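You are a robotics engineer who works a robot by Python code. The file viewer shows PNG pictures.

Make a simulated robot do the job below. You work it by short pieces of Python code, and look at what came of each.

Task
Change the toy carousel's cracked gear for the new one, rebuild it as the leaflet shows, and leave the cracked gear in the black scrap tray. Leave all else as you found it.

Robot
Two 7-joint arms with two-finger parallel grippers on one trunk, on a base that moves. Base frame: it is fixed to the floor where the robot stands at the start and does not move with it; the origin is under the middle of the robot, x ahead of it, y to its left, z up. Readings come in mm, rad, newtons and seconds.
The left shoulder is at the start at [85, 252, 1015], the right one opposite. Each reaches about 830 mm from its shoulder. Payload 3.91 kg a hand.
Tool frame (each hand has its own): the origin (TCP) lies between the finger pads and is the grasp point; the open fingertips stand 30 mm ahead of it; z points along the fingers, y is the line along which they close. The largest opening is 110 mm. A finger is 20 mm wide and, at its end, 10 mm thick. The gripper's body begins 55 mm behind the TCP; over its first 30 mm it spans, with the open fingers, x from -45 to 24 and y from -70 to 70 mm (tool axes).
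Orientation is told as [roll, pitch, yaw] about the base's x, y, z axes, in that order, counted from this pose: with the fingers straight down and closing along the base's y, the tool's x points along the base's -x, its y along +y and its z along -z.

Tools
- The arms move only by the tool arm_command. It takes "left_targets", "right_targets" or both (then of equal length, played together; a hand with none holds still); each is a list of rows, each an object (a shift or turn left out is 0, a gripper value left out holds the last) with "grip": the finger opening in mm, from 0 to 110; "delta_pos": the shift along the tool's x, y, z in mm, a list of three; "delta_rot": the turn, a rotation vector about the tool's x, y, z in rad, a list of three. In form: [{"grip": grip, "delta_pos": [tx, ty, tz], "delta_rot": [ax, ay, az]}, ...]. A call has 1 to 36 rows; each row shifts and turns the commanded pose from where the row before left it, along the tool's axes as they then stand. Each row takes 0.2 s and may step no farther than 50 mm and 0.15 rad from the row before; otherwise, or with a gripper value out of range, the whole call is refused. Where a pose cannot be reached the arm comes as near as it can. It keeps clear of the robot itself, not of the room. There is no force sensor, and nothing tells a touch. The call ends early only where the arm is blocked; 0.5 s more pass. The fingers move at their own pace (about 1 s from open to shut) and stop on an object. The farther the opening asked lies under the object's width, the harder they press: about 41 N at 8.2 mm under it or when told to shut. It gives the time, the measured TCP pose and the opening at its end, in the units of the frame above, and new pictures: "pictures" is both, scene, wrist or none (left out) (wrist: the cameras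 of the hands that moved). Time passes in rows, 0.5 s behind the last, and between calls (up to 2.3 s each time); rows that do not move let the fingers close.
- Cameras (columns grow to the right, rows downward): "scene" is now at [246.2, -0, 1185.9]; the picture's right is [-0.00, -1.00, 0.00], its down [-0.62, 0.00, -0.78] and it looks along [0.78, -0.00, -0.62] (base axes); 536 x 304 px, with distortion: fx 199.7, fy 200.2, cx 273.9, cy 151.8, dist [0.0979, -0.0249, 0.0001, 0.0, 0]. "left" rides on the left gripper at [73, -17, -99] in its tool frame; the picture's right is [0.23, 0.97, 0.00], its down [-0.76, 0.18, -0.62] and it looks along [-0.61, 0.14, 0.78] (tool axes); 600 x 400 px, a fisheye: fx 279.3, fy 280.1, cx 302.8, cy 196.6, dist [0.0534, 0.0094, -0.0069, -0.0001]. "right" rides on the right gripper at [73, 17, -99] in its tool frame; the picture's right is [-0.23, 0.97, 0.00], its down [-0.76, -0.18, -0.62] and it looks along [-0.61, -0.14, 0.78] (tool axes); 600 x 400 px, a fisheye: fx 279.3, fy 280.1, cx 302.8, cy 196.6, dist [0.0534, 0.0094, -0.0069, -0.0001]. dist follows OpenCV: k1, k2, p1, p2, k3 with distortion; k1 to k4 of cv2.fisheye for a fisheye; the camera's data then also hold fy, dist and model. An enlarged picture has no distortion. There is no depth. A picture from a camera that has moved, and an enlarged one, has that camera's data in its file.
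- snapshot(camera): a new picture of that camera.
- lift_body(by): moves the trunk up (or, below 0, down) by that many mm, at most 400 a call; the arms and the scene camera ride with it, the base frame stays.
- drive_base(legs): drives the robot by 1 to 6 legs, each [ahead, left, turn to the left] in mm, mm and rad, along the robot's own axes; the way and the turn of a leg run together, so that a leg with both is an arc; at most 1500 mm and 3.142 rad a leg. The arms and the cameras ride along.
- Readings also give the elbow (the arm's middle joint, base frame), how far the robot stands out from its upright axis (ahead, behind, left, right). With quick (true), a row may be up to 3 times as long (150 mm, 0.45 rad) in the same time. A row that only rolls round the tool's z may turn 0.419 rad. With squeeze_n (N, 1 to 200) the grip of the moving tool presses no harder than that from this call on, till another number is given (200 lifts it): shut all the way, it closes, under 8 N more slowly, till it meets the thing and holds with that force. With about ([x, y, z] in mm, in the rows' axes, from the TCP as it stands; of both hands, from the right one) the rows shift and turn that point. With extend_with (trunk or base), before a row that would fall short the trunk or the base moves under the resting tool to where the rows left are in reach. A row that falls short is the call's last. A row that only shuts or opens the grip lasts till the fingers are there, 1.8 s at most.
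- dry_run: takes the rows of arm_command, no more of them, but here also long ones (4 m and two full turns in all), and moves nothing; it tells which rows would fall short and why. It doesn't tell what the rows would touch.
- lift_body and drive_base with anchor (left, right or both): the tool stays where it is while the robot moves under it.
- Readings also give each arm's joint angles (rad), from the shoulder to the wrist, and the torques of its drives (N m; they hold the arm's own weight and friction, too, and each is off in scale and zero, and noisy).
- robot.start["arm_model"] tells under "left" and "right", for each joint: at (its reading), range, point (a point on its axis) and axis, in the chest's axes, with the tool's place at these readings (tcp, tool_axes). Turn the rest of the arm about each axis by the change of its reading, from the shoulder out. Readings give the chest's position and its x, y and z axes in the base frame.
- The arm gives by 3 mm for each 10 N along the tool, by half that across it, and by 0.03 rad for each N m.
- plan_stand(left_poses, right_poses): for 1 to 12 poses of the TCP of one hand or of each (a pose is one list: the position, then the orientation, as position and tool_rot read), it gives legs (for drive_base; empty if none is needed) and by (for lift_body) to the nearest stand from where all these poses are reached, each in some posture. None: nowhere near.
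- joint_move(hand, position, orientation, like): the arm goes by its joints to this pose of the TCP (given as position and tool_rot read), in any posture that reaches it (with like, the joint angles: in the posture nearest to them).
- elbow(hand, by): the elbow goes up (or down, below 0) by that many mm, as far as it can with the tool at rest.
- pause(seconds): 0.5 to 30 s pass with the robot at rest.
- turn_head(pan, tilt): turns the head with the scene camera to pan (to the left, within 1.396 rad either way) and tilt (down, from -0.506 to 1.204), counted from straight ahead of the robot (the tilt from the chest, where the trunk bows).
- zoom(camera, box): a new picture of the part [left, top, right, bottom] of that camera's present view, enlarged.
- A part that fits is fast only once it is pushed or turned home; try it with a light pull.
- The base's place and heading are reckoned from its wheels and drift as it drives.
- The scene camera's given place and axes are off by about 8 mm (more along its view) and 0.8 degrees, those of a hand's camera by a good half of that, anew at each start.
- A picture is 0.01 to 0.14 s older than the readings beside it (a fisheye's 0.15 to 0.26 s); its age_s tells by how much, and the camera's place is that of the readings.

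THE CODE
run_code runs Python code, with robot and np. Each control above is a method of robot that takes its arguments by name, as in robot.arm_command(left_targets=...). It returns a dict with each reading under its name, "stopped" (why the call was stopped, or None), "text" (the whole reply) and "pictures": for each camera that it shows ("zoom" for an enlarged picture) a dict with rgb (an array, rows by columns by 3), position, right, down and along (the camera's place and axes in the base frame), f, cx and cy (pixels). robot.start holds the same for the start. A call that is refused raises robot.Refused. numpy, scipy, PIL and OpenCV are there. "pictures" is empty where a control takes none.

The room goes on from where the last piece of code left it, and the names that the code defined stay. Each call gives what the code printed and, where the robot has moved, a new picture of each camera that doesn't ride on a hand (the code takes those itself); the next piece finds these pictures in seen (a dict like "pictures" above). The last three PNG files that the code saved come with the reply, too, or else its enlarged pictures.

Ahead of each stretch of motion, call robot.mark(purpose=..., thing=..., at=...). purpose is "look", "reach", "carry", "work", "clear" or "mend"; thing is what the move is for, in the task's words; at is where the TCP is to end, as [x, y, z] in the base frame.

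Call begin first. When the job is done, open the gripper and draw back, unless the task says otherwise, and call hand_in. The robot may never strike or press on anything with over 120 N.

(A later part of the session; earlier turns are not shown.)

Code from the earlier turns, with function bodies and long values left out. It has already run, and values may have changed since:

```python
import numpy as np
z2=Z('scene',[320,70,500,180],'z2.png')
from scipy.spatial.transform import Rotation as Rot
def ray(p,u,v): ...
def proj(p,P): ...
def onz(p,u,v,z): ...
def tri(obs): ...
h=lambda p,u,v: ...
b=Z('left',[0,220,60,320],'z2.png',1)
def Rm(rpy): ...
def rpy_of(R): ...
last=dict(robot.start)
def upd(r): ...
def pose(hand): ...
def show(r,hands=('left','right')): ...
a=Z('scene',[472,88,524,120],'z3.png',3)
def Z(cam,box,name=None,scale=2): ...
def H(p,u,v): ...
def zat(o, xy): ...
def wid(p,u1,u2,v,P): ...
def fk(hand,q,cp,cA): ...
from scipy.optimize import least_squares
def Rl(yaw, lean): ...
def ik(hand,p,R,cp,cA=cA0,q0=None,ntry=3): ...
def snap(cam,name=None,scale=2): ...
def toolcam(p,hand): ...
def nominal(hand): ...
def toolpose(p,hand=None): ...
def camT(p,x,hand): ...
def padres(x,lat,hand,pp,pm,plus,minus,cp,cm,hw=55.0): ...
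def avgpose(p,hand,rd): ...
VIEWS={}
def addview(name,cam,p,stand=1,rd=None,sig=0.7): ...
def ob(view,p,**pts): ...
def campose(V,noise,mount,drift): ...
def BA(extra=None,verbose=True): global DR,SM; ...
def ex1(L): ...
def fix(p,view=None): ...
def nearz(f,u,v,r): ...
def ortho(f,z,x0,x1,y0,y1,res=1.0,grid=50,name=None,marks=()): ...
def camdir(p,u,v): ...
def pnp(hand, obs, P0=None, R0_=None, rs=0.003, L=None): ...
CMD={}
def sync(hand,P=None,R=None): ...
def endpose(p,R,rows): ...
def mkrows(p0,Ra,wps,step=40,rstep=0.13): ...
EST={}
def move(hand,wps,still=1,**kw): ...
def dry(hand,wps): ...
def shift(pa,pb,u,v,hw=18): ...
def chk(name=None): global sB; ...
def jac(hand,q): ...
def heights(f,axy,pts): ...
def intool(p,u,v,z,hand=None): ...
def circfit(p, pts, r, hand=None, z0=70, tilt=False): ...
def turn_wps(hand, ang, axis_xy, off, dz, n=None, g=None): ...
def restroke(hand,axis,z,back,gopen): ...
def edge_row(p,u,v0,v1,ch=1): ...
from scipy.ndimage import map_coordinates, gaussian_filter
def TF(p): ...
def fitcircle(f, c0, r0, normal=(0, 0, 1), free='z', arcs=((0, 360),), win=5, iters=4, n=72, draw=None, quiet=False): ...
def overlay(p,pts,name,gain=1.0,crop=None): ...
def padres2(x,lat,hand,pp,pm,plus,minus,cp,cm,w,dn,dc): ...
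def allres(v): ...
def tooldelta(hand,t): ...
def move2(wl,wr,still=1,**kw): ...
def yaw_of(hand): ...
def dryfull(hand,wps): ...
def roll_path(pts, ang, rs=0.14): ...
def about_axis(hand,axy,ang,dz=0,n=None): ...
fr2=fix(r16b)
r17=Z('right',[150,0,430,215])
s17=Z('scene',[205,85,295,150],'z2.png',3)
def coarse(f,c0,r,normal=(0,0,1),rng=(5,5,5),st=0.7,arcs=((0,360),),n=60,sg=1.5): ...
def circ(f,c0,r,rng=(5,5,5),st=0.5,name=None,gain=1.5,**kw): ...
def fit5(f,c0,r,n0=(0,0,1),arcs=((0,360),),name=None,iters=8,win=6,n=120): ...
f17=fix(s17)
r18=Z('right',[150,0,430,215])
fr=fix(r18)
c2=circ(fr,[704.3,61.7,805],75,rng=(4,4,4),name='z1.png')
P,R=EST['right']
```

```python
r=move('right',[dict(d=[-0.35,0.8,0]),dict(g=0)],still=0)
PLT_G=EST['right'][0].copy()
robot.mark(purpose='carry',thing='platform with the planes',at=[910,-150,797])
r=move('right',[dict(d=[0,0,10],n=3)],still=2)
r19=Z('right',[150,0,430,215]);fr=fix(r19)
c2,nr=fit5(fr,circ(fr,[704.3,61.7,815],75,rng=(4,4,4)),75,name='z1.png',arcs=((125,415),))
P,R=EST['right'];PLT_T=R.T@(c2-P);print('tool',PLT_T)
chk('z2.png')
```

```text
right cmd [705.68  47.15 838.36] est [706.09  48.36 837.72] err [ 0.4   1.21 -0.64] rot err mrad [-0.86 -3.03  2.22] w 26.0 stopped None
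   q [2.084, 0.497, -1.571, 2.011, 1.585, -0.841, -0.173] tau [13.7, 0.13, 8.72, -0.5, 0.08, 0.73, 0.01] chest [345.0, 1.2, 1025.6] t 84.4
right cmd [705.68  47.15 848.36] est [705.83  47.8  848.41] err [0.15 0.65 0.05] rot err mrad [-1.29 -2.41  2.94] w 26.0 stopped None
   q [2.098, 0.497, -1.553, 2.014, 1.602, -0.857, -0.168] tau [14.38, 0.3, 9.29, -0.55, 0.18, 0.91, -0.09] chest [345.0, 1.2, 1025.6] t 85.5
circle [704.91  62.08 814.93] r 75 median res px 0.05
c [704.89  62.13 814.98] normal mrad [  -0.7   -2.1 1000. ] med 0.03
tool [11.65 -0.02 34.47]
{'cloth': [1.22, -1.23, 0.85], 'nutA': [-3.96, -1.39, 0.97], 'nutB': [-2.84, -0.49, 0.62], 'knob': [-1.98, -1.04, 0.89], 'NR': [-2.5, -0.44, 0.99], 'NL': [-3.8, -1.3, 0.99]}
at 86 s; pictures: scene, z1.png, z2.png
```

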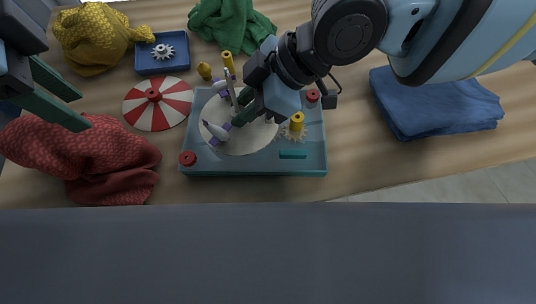

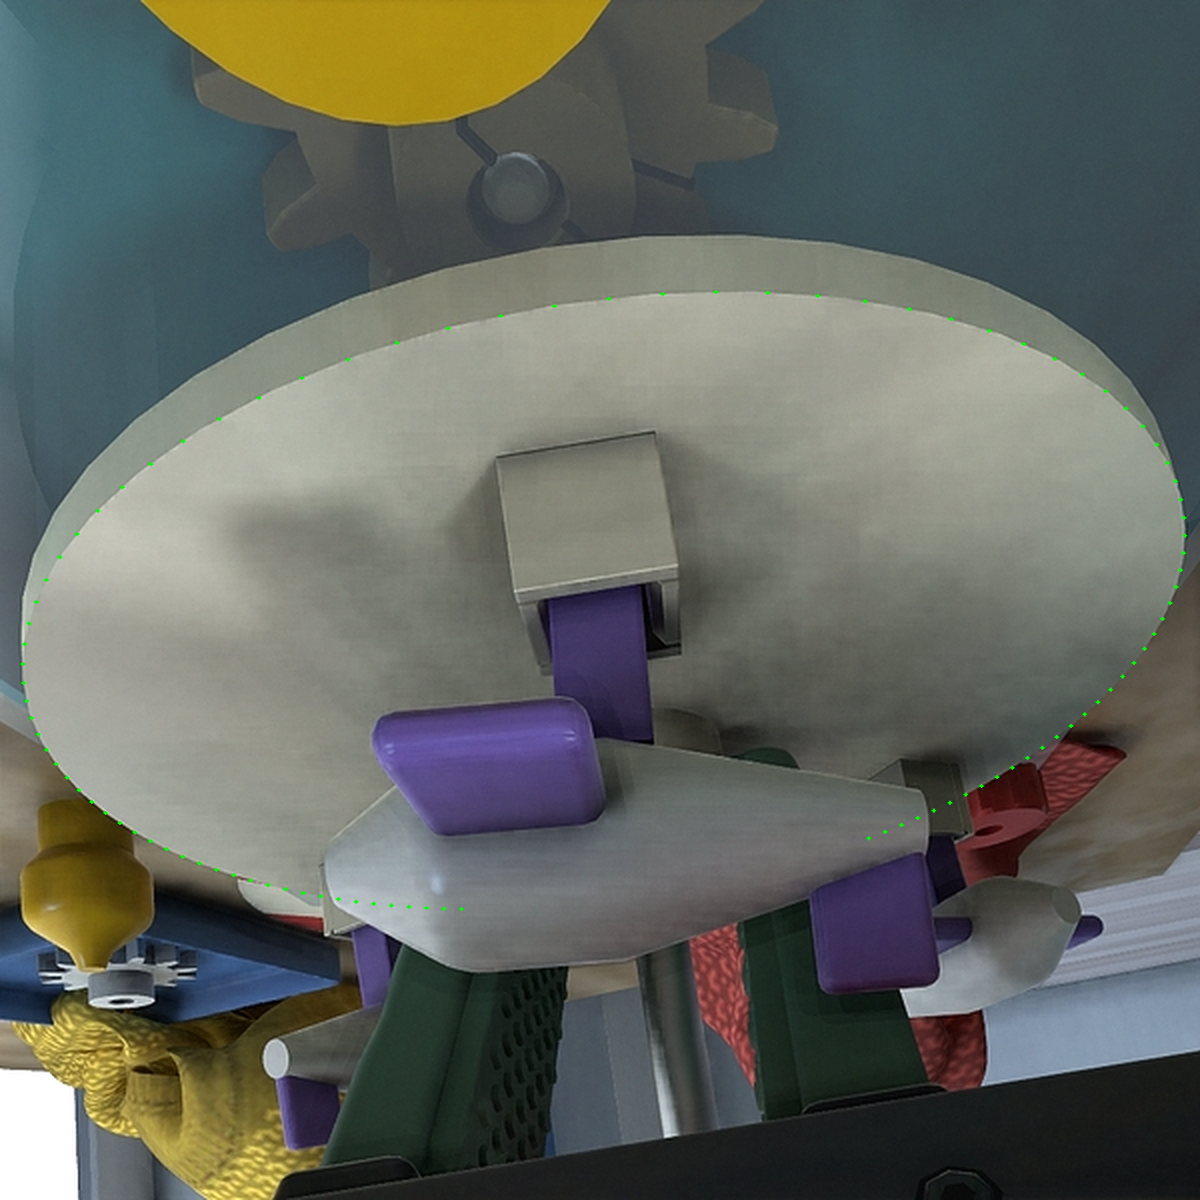

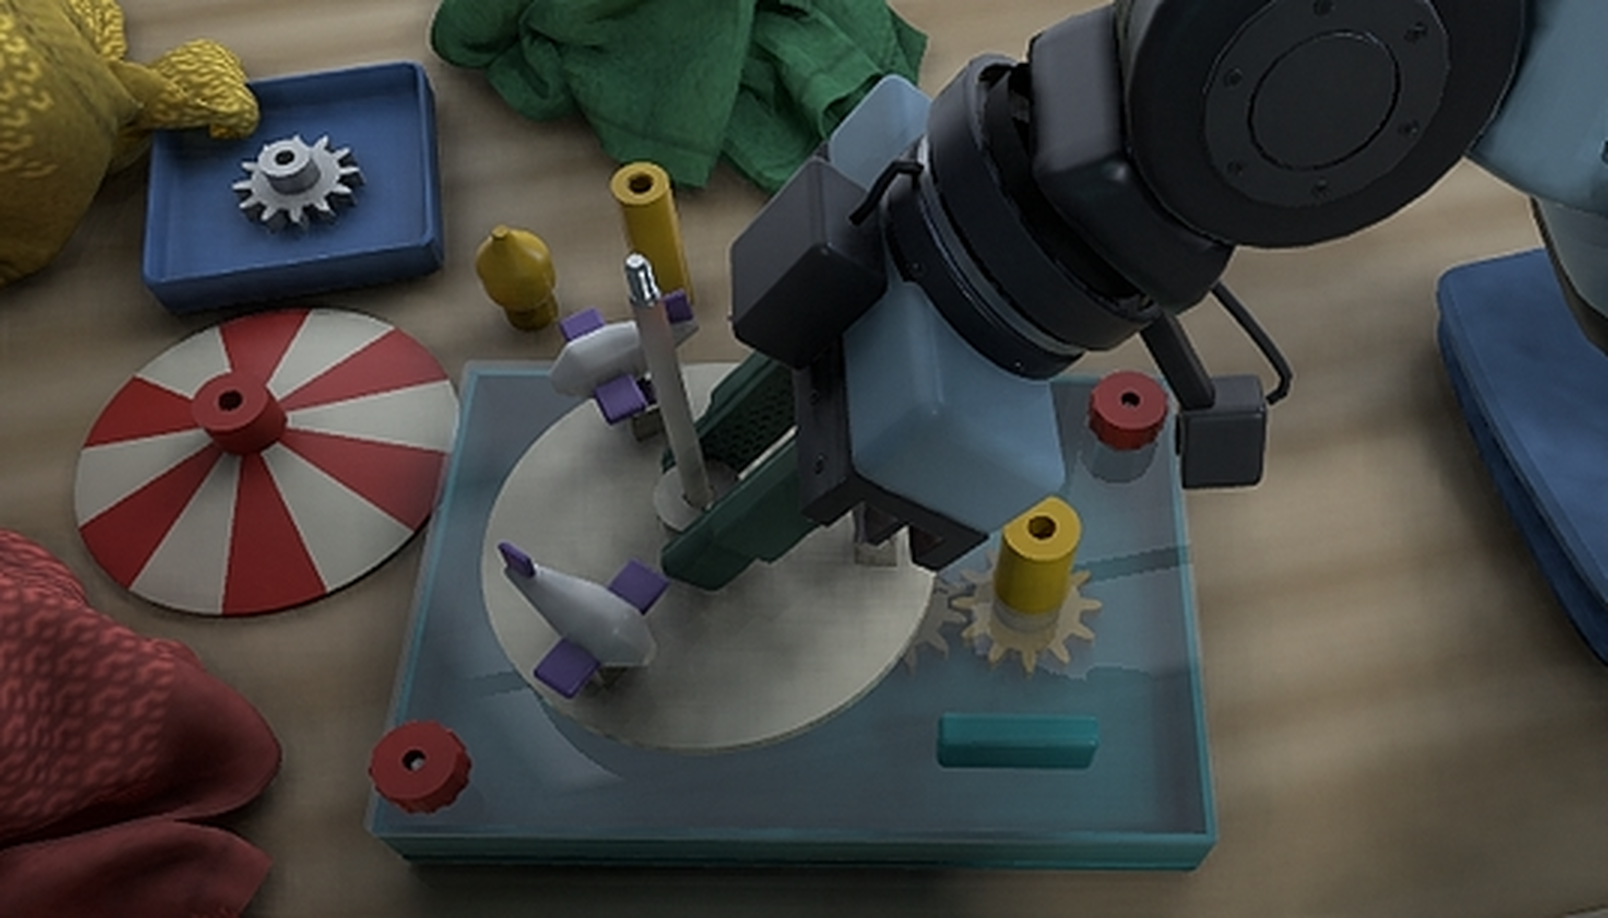

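```python
PLT_P=np.array([913,-148,798.5])
w=[dict(d=[0,0,126],step=13),dict(d=[0,0,14]),dict(p=[770,-20,990],step=30),dict(p=[880,-125,920],step=35),dict(p=PLT_P+[0,0,60],step=30),dict(p=PLT_P+[0,0,22],step=18)]
dryfull('right',w+[dict(p=PLT_P)])
r=move('right',w,still=2)
r20=Z('right',[150,0,430,215]);fr=fix(r20);P,R=EST['right']
c2,nr=fit5(fr,circ(fr,P+R@PLT_T,75,rng=(3,3,3)),75,name='z1.png',arcs=((125,415),));print(R.T@(c2-P))
s20=Z('scene',[200,55,330,180],'z2.png',3)
```

```text
27 every row is in reach
right cmd [ 913.  -148.   820.5] est [ 912.52 -146.52  821.49] err [-0.48  1.48  0.99] rot err mrad [-1.87 -2.64  2.26] w 25.9 stopped None
   q [1.963, 0.602, -1.339, 1.201, 2.023, -1.267, -1.161] tau [18.45, 1.06, 8.34, 0.88, 0.78, 0.29, 0.05] chest [345.0, 1.2, 1025.9] t 91.2
circle [ 911.62 -132.27  788.02] r 75 median res px 0.1
c [ 911.6  -132.21  788.05] normal mrad [  -1.4   -1.3 1000. ] med 0.03
[11.65 -0.03 34.47]
at 91 s; pictures: scene, z1.png, z2.png
```

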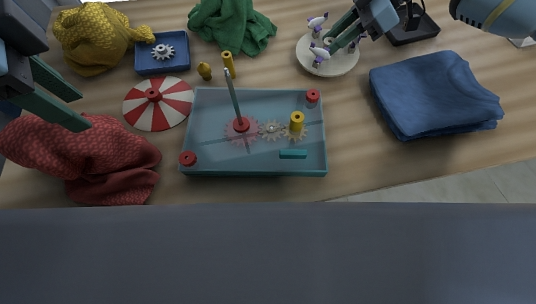

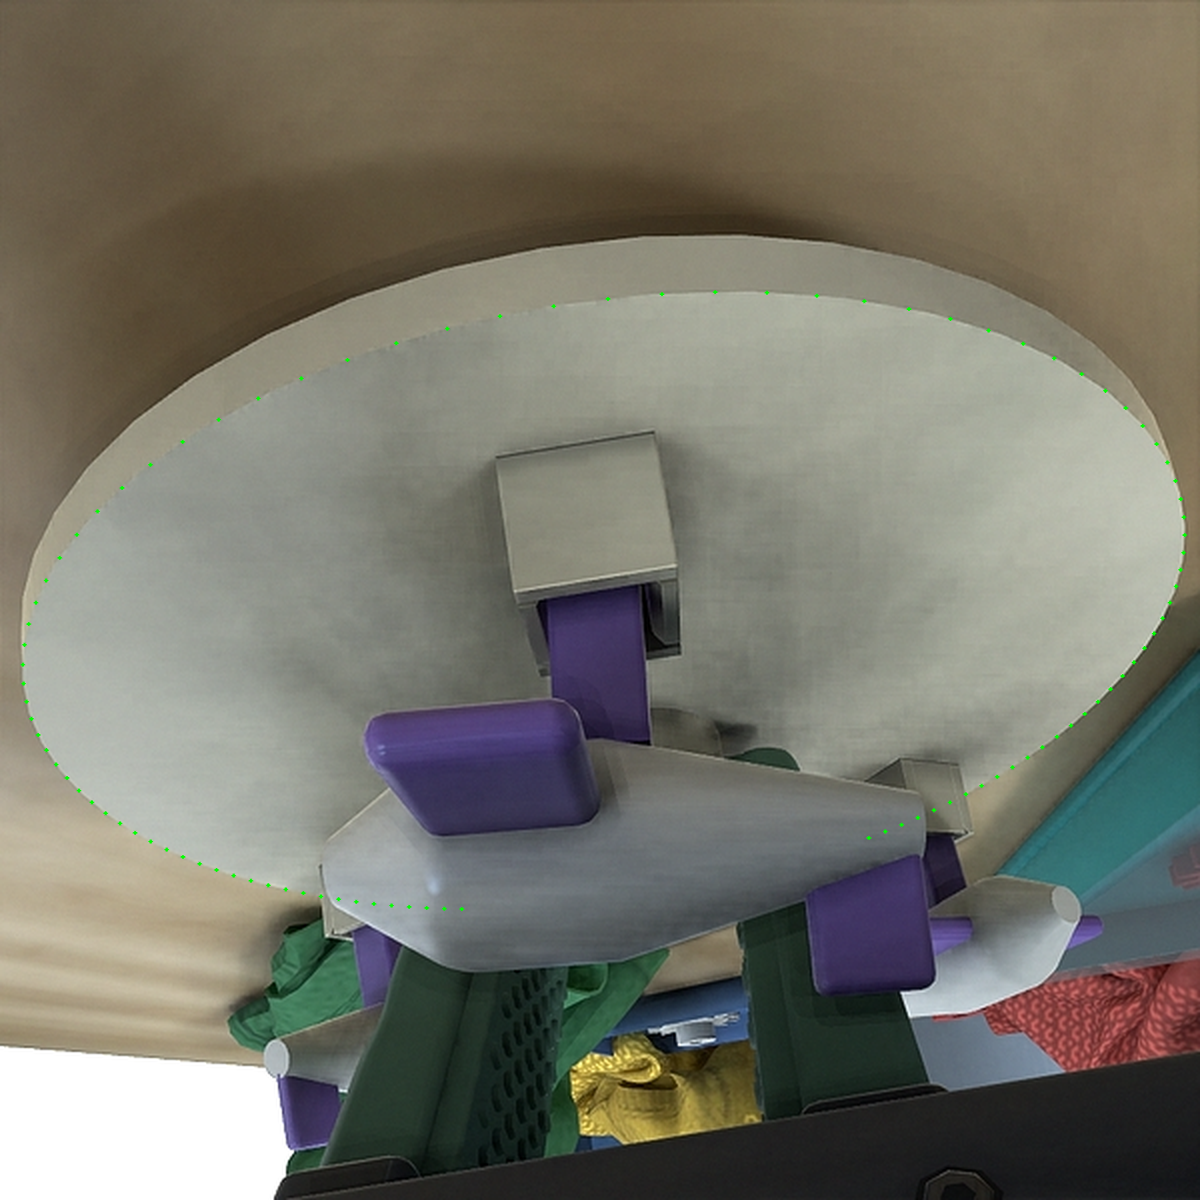

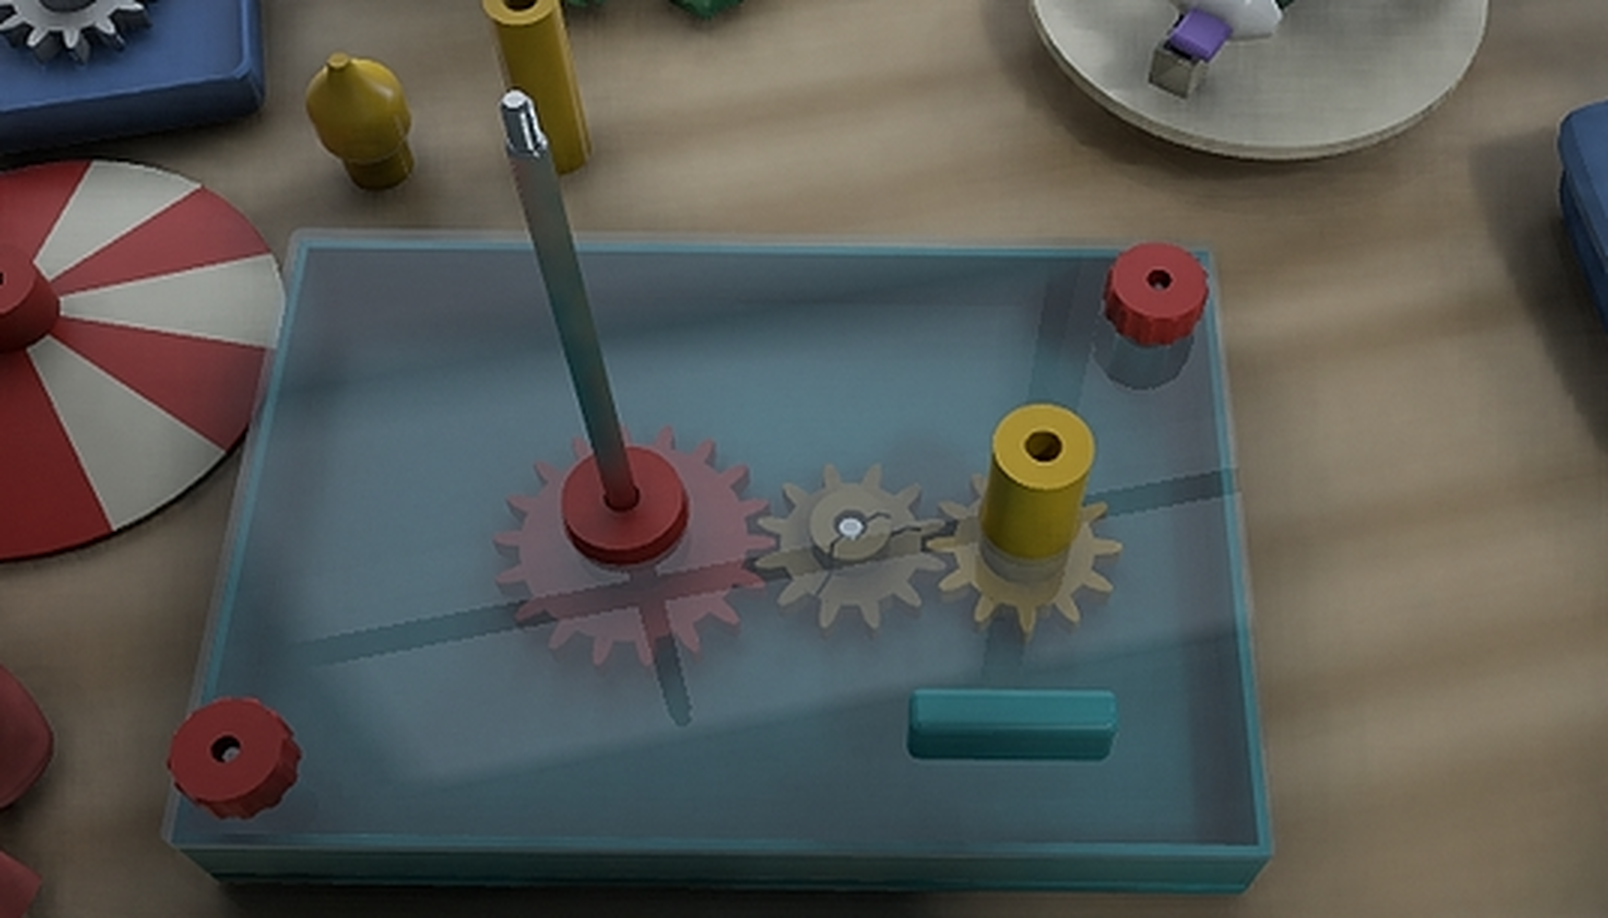

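```python
f=fix(s20);print('red hub top',zat(H(f,621,497),[704.3,62]))
r=move('right',[dict(d=[0,0,-17],step=9),dict(d=[0,0,-6.3],n=2)],still=1)
robot.mark(purpose='clear',thing='platform with the planes',at=CMD['right'][0].tolist())
r=move('right',[dict(g=37)],still=1)
r21=Z('right',[150,0,430,215]);fr=fix(r21);P,R=EST['right']
c2,nr=fit5(fr,circ(fr,P+R@PLT_T,75,rng=(3,3,3)),75,name='z1.png',arcs=((125,415),));print(R.T@(c2-P))
PLT_P=P.copy();PLT_C=c2.copy()
print('nutA',onz(*H(f,226,748),808),'nutB',onz(*H(f,1159,279),808),'idler',onz(*H(f,851,526),785))
```

```text
red hub top [704.26  62.14 800.21]
right cmd [ 913.  -148.   797.2] est [ 913.92 -147.2   799.45] err [0.92 0.8  2.25] rot err mrad [-1.42 -2.48  2.64] w 25.9 stopped None
   q [1.925, 0.59, -1.335, 1.176, 2.009, -1.25, -1.194] tau [18.64, 0.81, 8.53, 0.83, 0.8, 0.27, 0.0] chest [345.0, 1.2, 1025.9] t 92.5
right cmd [ 913.  -148.   797.2] est [ 913.61 -147.12  798.04] err [0.61 0.88 0.84] rot err mrad [-0.62 -3.49  2.94] w 37.3 stopped None
   q [1.923, 0.592, -1.335, 1.178, 2.009, -1.248, -1.196] tau [17.52, 1.32, 7.67, 0.91, 0.59, 0.23, 0.01] chest [344.9, 1.2, 1025.9] t 93.2
circle [ 912.8  -132.05  764.6 ] r 75 median res px 0.06
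c [ 912.8  -131.98  764.65] normal mrad [  -0.2   -2.3 1000. ] med 0.08
[11.04 -0.17 34.97]
nutA [630.54 150.31 808.  ] nutB [768.72 -83.82 808.  ] idler [704.14   1.85 785.  ]
at 93 s; pictures: scene, z1.png
```

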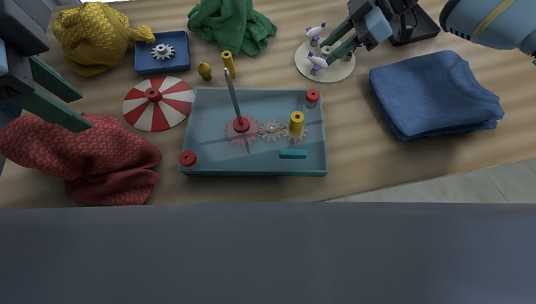

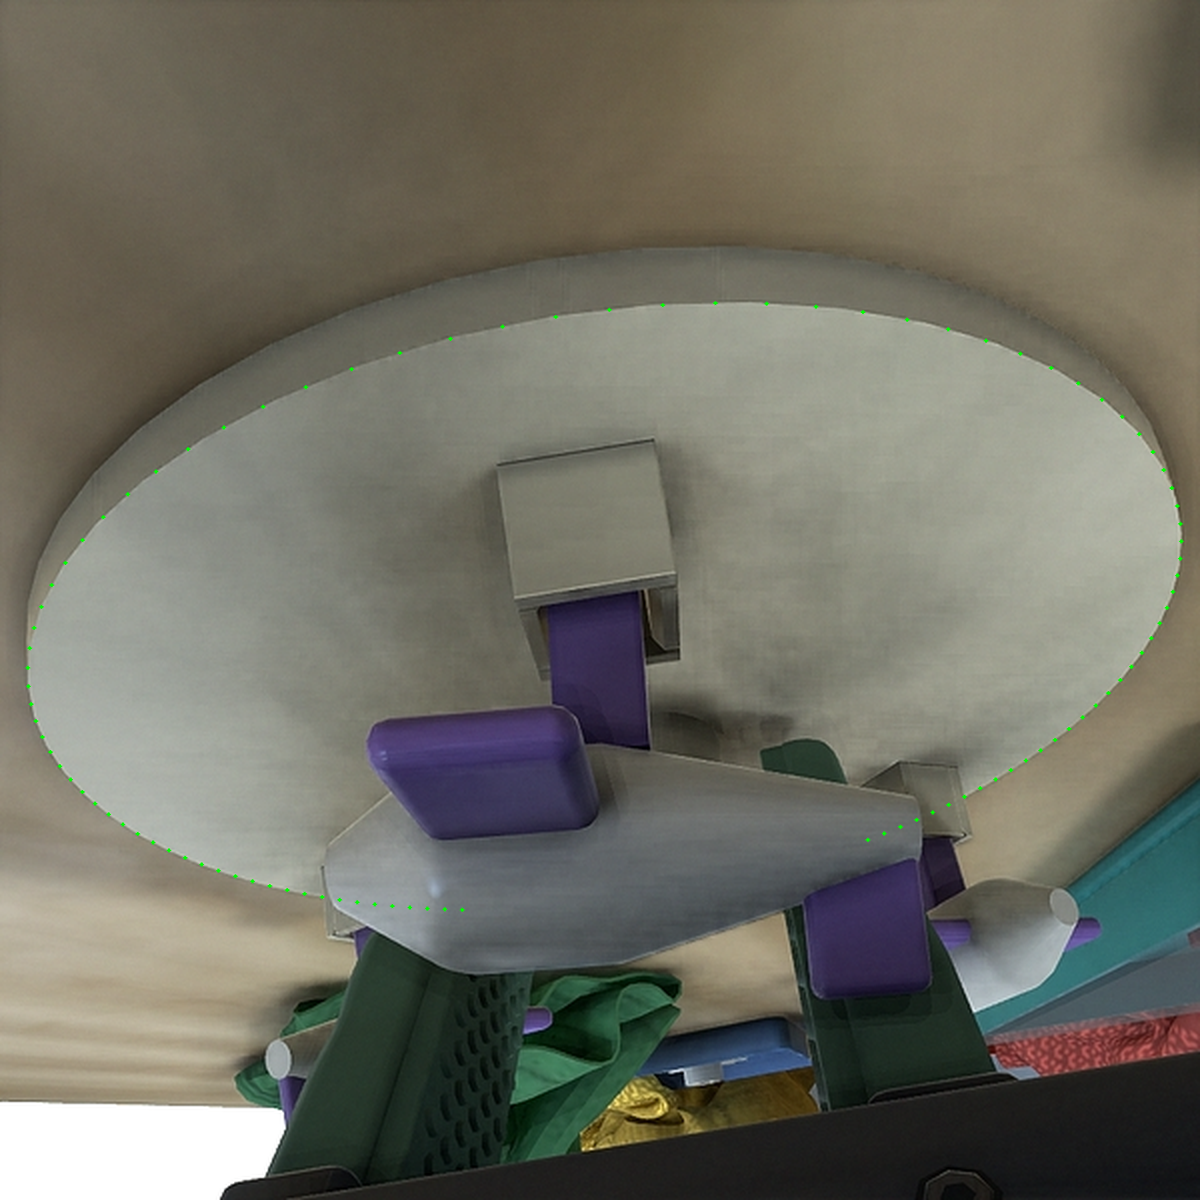

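```python
sync('right',*EST['right']);sync('left')
NA=np.array([630.3,150.2]);NB=np.array([768.5,-83.8])
zt=CMD['right'][1][:,2]
wr=[dict(d=-32*zt,step=16),dict(d=[0,0,45],step=25),dict(p=[768.5,-83.8,890],R=Rl(45,0),g=44,rstep=0.145),dict(rv=[0,0,np.radians(125)],rstep=0.41),dict(p=[*NB,850],step=25),dict(p=[*NB,842],step=8)]
wl=[dict(n=5),dict(p=[*NA,890],R=Rl(-66,0),step=25),dict(p=[*NA,850],step=20),dict(p=[*NA,842],step=8)]
t_=robot.dry_run(left_targets=(a:=mkrows(*CMD['left'],wl))+[{}]*(len(b:=mkrows(*CMD['right'],wr))-len(a)),right_targets=b)['text'];print(len(b),t_)
if 'every' in t_:
    robot.mark(purpose='reach',thing='two red nuts',at=[*NB,828])
    r=move2(wl,wr,still=2)
    la=Z('left',[240,90,390,240],'z1.png');ra=Z('right',[215,90,365,240],'z2.png')
```

```text
21 every row is in reach
left cmd [630.3 150.2 842. ] est [628.68 149.23 842.  ] err [-1.62 -0.97  0.  ] rot err mrad [-1.68 -0.65 -1.6 ] w 44.4 stopped None
   q [2.091, 0.745, -1.422, 2.405, -1.548, 1.676, -2.639] tau [14.89, -0.58, 6.3, -1.09, 0.06, 0.06, -0.02] chest [344.7, 1.0, 1028.5] t 98.1
right cmd [768.5 -83.8 842. ] est [768.89 -84.91 842.04] err [ 0.39 -1.11  0.04] rot err mrad [-2.32  0.27 -1.77] w 44.2 stopped None
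   q [2.442, 0.449, -1.852, 1.822, 1.765, -1.358, 2.721] tau [14.97, 0.52, 7.92, -2.33, -0.06, 0.12, -0.02] chest [344.7, 1.0, 1028.5] t 98.1
at 98 s; pictures: scene, z1.png, z2.png
```

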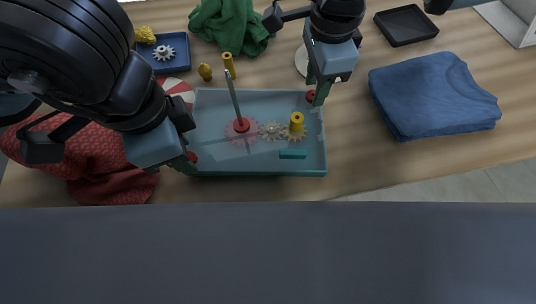

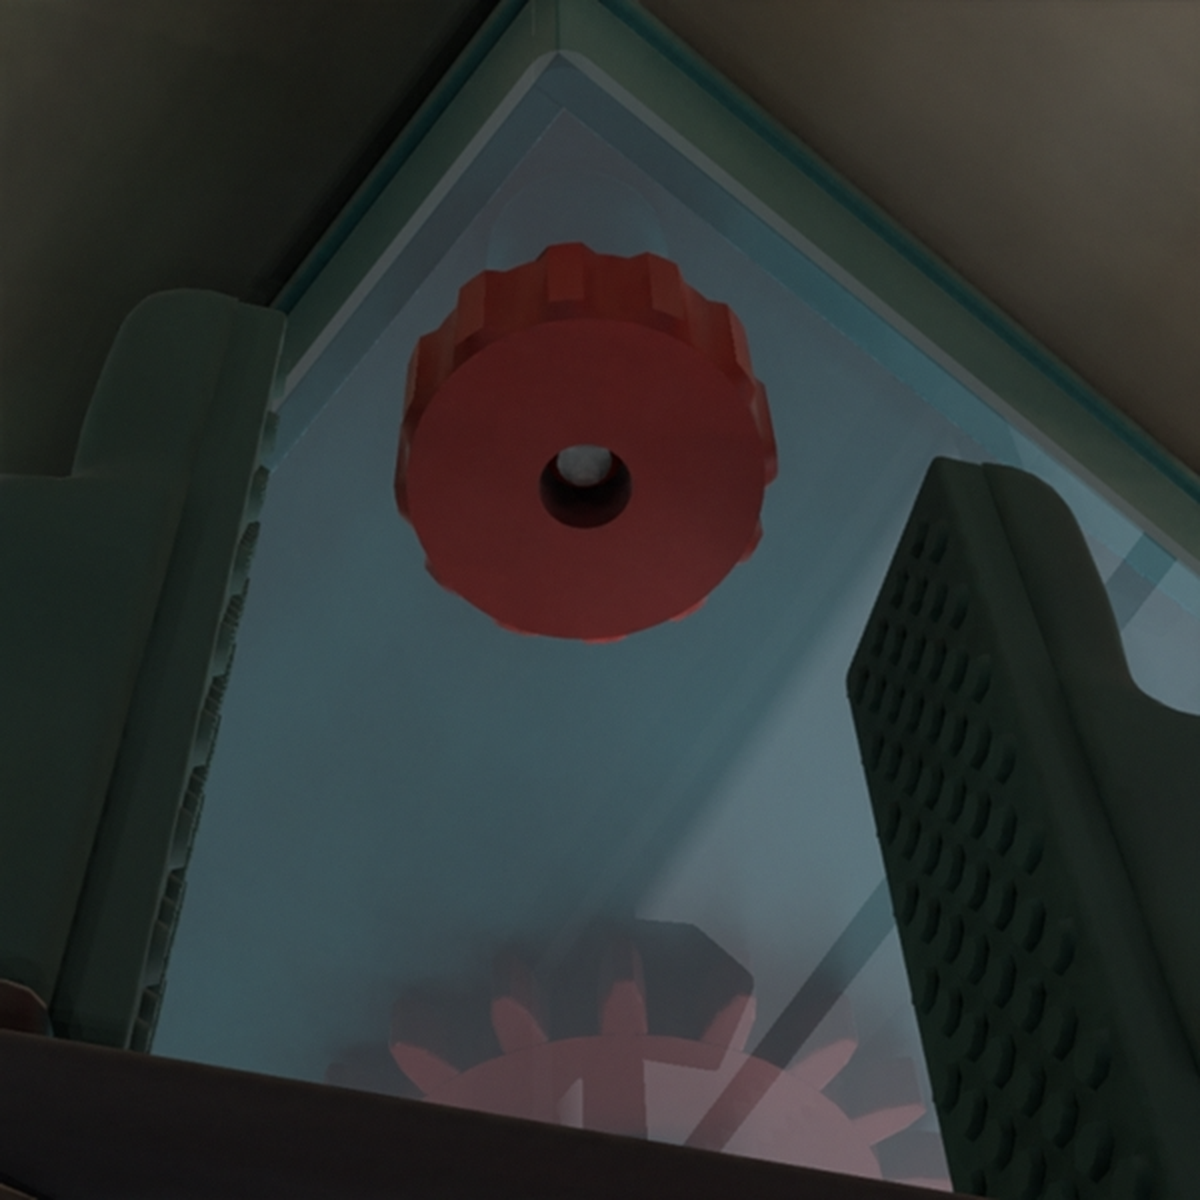

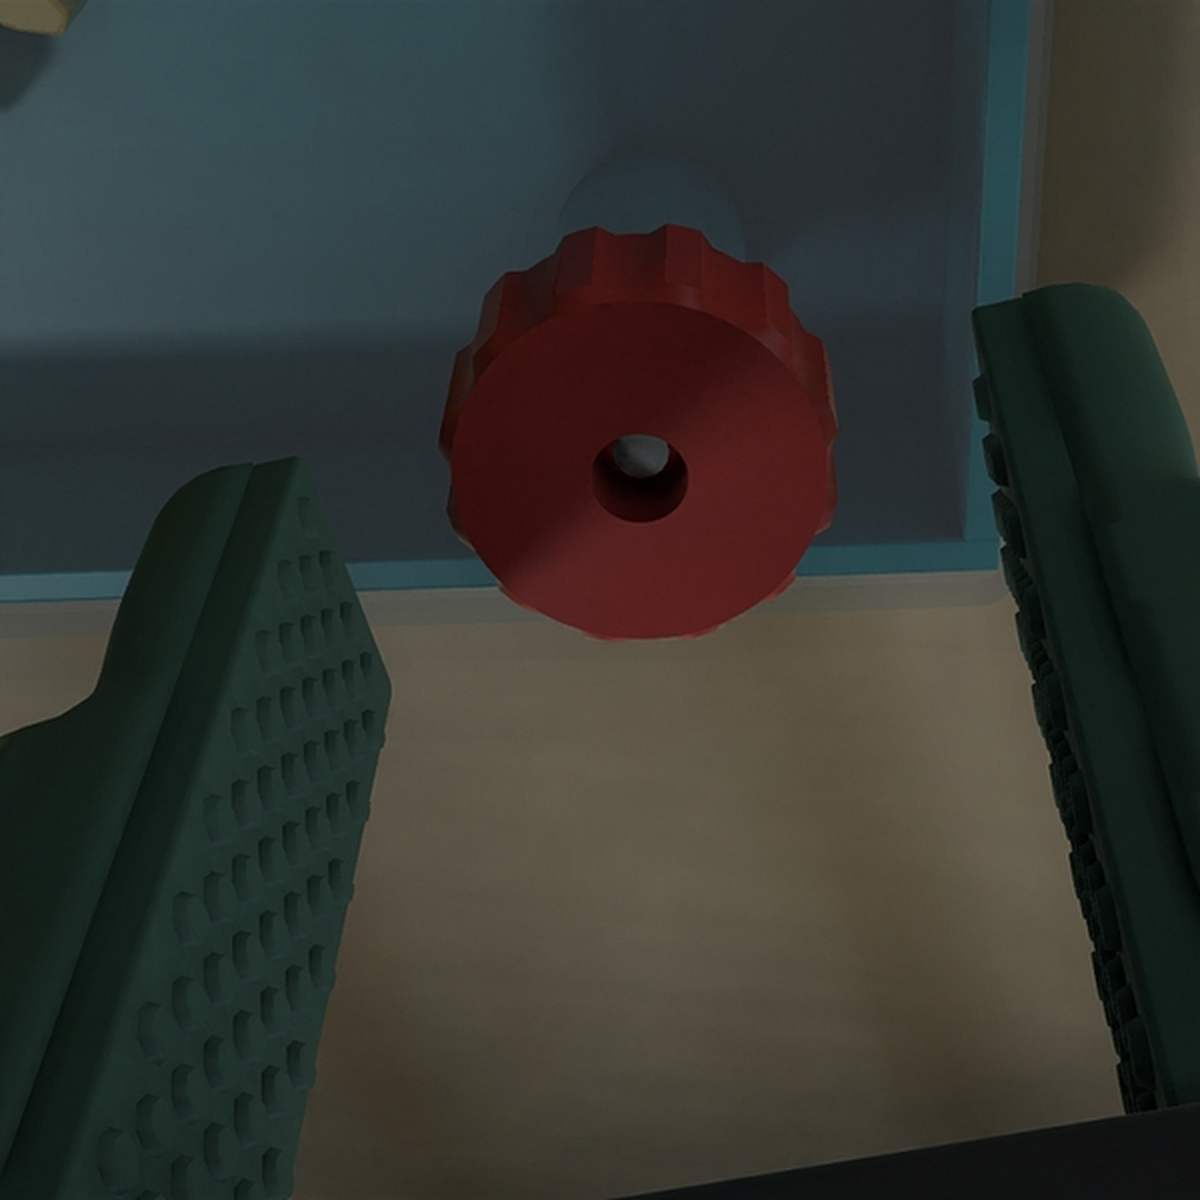

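```python
for p,uv,n in((la,(586,487),'z1.png'),(ra,(641,478),'z2.png')):
    f=TF(p);c0=intool(p,*uv,34);d=[]
    c,rr=fitcircle(f,c0,13.0,free='r',win=4,draw=d)
    c2,r2_=fitcircle(f,c0,3.3,free='r',win=3,draw=d)
    c3,_=fitcircle(f,c,13.0,free='z',win=3)
    overlay(p,d,n,2)
```

```text
circle [-0.2  0.4 34. ] r 13.14 median res px 0.04
circle [-0.2   0.41 34.  ] r 3.4 median res px 0.16
circle [ 0.55  0.18 32.53] r 13.0 median res px 0.05
circle [ 0.75 -1.72 34.  ] r 13.25 median res px 0.13
circle [ 0.74 -1.73 34.  ] r 3.45 median res px 0.14
circle [ 2.04 -1.33 31.47] r 13.0 median res px 0.15
at 98 s; pictures: z1.png, z2.png
```

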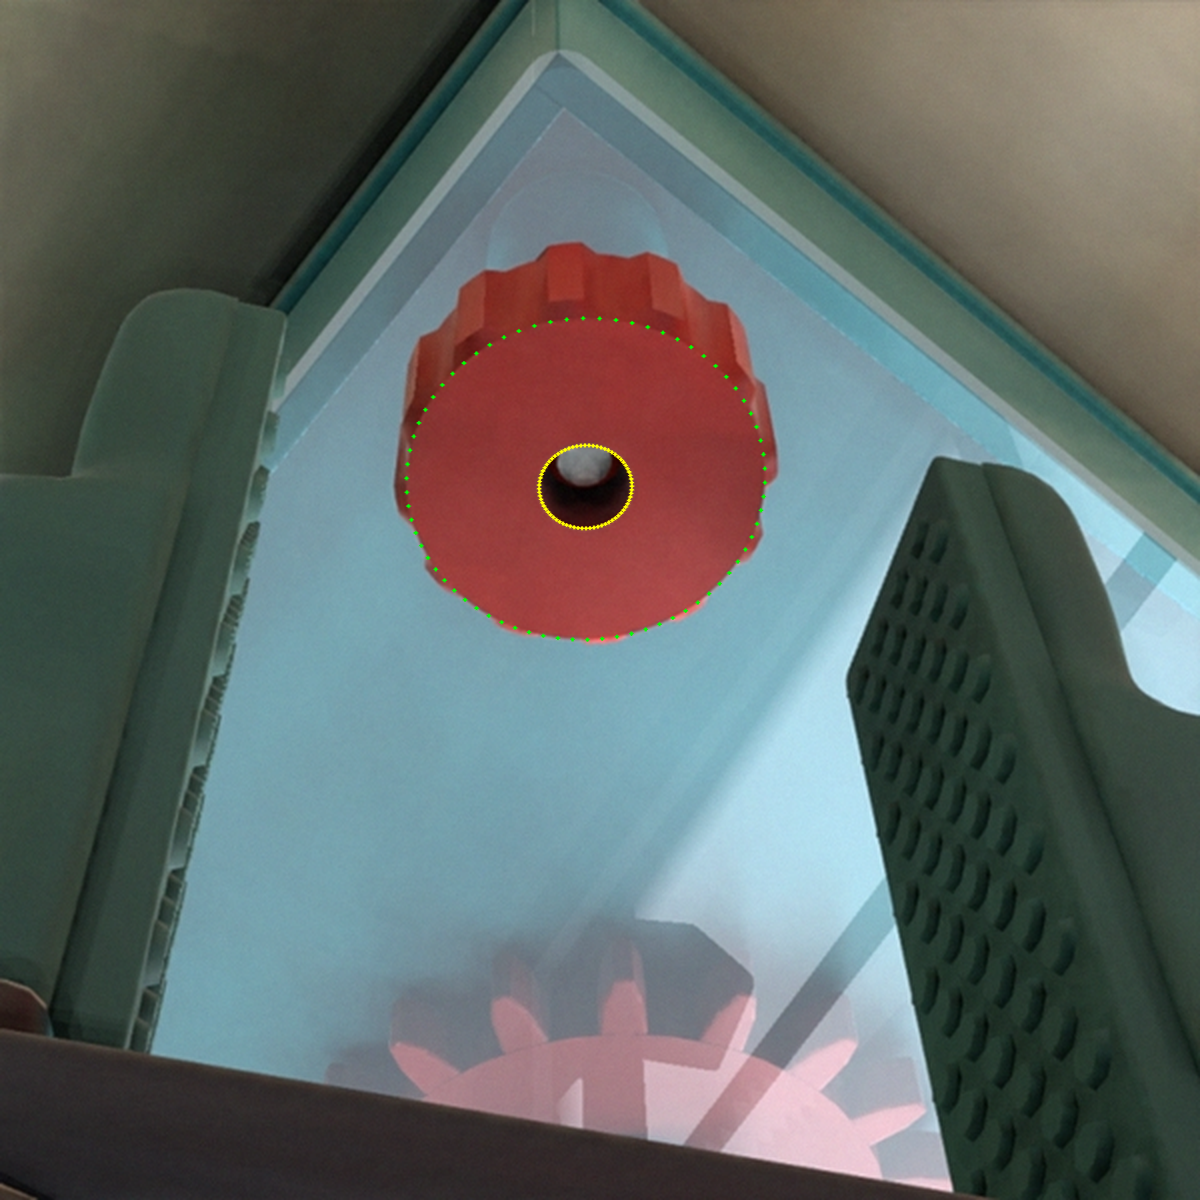

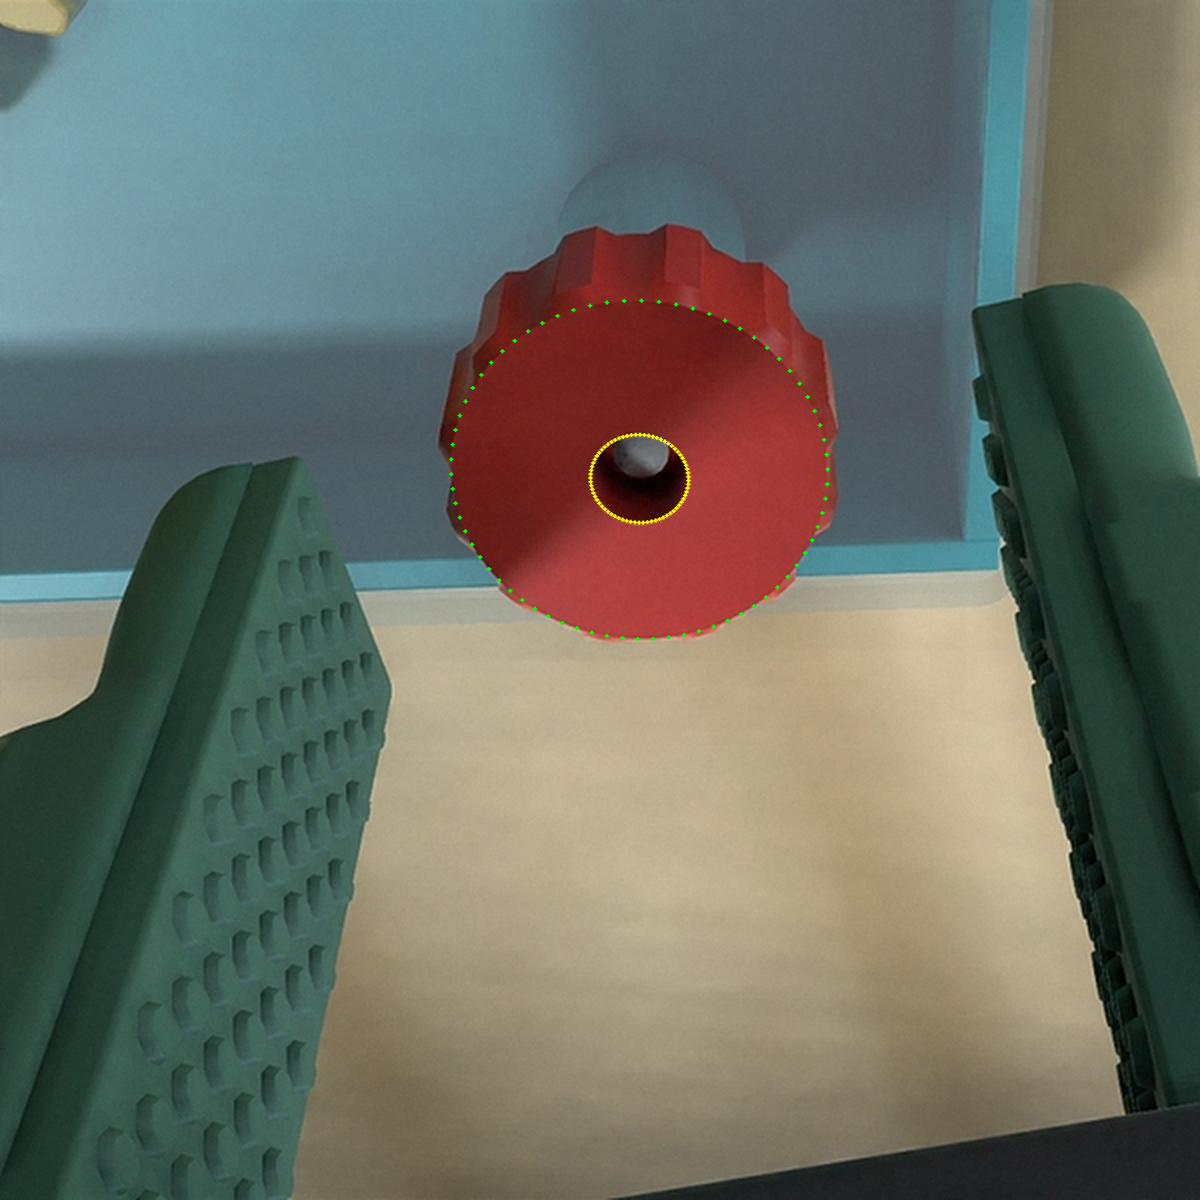

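```python
f0=dict(fix(z2,'s0'),scale=2);V=VIEWS['r0'];c0,C0=nominal('right')
obs=np.array([(553,184),(672,213),(655,312),(535,272),(481,311),(593,350),(514,222)],float)
def box(x,sg): return np.array([[s_[0]*x[0]+x[4],s_[1]*x[1]+x[5],x[2] if s_[2] else x[3]] for s_ in sg])@C0.T+c0
sg=[(1,1,1),(-1,1,1),(-1,-1,1),(1,-1,1),(1,-1,0),(-1,-1,0),(1,1,0)]
s_=least_squares(lambda x:np.r_[(proj(f0,box(x,sg)@V['R'].T+V['P']+[DR[0],DR[1],0])*2-obs).ravel(),x[4:]*0.7],[12,12,-30,-5,0,0]);print(s_.x,s_.fun.round())
B=box(s_.x,[(a,b,c) for a in(-1,1) for b in(-1,1) for c in(0,1)]);print(np.c_[np.hypot(B[:,0],B[:,1]),B[:,2]])
tl,_=fitcircle(TF(la),intool(la,586,487,34),13.15,win=3);tr,_=fitcircle(TF(ra),intool(ra,641,478,33),13.15,win=3)
for hd,t in(('left',tl),('right',tr)): print(hd,EST[hd][0]+EST[hd][1]@t)
```

```text
[ 10.47  10.49 -29.7   -9.14   2.85   2.76] [ -8.   4. -10. -14.   6. -12.   6.  15.  13.  13.   9. -14. -16.  10.   2.   2.]
[[  87.06 -101.34]
 [  99.81 -117.43]
 [  70.71 -114.4 ]
 [  83.44 -130.49]
 [  87.74 -101.34]
 [ 100.4  -117.43]
 [  71.54 -114.4 ]
 [  84.15 -130.49]]
circle [-0.28  0.43 34.15] r 13.15 median res px 0.03
circle [ 1.27 -1.56 32.98] r 13.15 median res px 0.14
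left [629.21 149.09 807.85]
right [767.12 -84.01 809.05]
at 98 s; pictures: none, as the robot has not moved
```

```python
sync('left',*EST['left']);sync('right',*EST['right'])
RA0=Rl(-68,0);RB0=Rl(-80,0)
PA=EST['left'][0]+EST['left'][1]@tl;PB=EST['right'][0]+EST['right'][1]@tr
r=move2([dict(p=PA+[0,0,24],R=RA0,g=38),dict(p=PA+[0,0,19.5])],[dict(p=PB+[0,0,24],R=RB0,g=38),dict(p=PB+[0,0,19.5])],still=3)
def nut(hand,z=19.5,rng=(3,3,3),name=None,c0=None):
    p=Z(hand,[265,120,365,220] if hand=='left' else [240,120,340,220]);f=TF(p)
    c=coarse(f,[0,0,z] if c0 is None else c0,3.4,rng=(rng[0]+1,rng[1]+1,0),st=0.15,sg=1.0);c,_=fitcircle(f,c,3.4,free='',win=3,quiet=True)
    # slide along the sight line till the rim fits
    o=f['position'];best=None;im=gaussian_filter(f['rgb'].astype(float),(1,1,0));an=np.radians(np.arange(0,360,4));U=np.stack([np.cos(an),np.sin(an),0*an],1)
    for dz in np.arange(-rng[2]-1,rng[2]+1.01,0.2):
        cc=o+(c-o)*(c[2]+dz-o[2])/(c[2]-o[2]);a=proj(f,cc+13.05*U);b=proj(f,cc+13.25*U)
        v=lambda q:np.stack([map_coordinates(im[...,k],[q[:,1],q[:,0]],order=1,mode='nearest') for k in range(3)],-1)
        sc=np.sqrt(np.linalg.norm(v(a)-v(b),axis=1)).sum()
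        if best is None or sc>best[0]: best=(sc,cc)
    d=[];c,_=fitcircle(f,best[1],13.15,win=2,draw=d);d.append(proj(f,c+3.4*U))
    if name: overlay(p,d,name,2)
    return c
tl=nut('left',name='z1.png');tr=nut('right',name='z2.png')
```

```text
left cmd [629.21 149.09 827.35] est [629.67 149.65 828.03] err [0.46 0.56 0.68] rot err mrad [ 6.4   0.56 -0.25] w 37.4 stopped None
   q [2.063, 0.74, -1.449, 2.4, -1.595, 1.67, -2.677] tau [15.18, -0.5, 6.24, -0.45, 0.09, 0.03, -0.04] chest [344.7, 1.0, 1028.5] t 99.2
right cmd [767.12 -84.01 828.55] est [766.14 -84.09 827.5 ] err [-0.99 -0.09 -1.05] rot err mrad [-1.2   0.1  -4.01] w 38.2 stopped None
   q [2.419, 0.443, -1.864, 1.827, 1.737, -1.339, 2.733] tau [15.3, 0.02, 8.04, -2.17, 0.09, -0.06, -0.06] chest [344.7, 1.0, 1028.5] t 99.2
circle [ 0.52 -0.71 19.88] r 13.15 median res px 0.12
circle [-0.58 -0.24 18.99] r 13.15 median res px 0.17
at 99 s; pictures: scene, z1.png, z2.png
```

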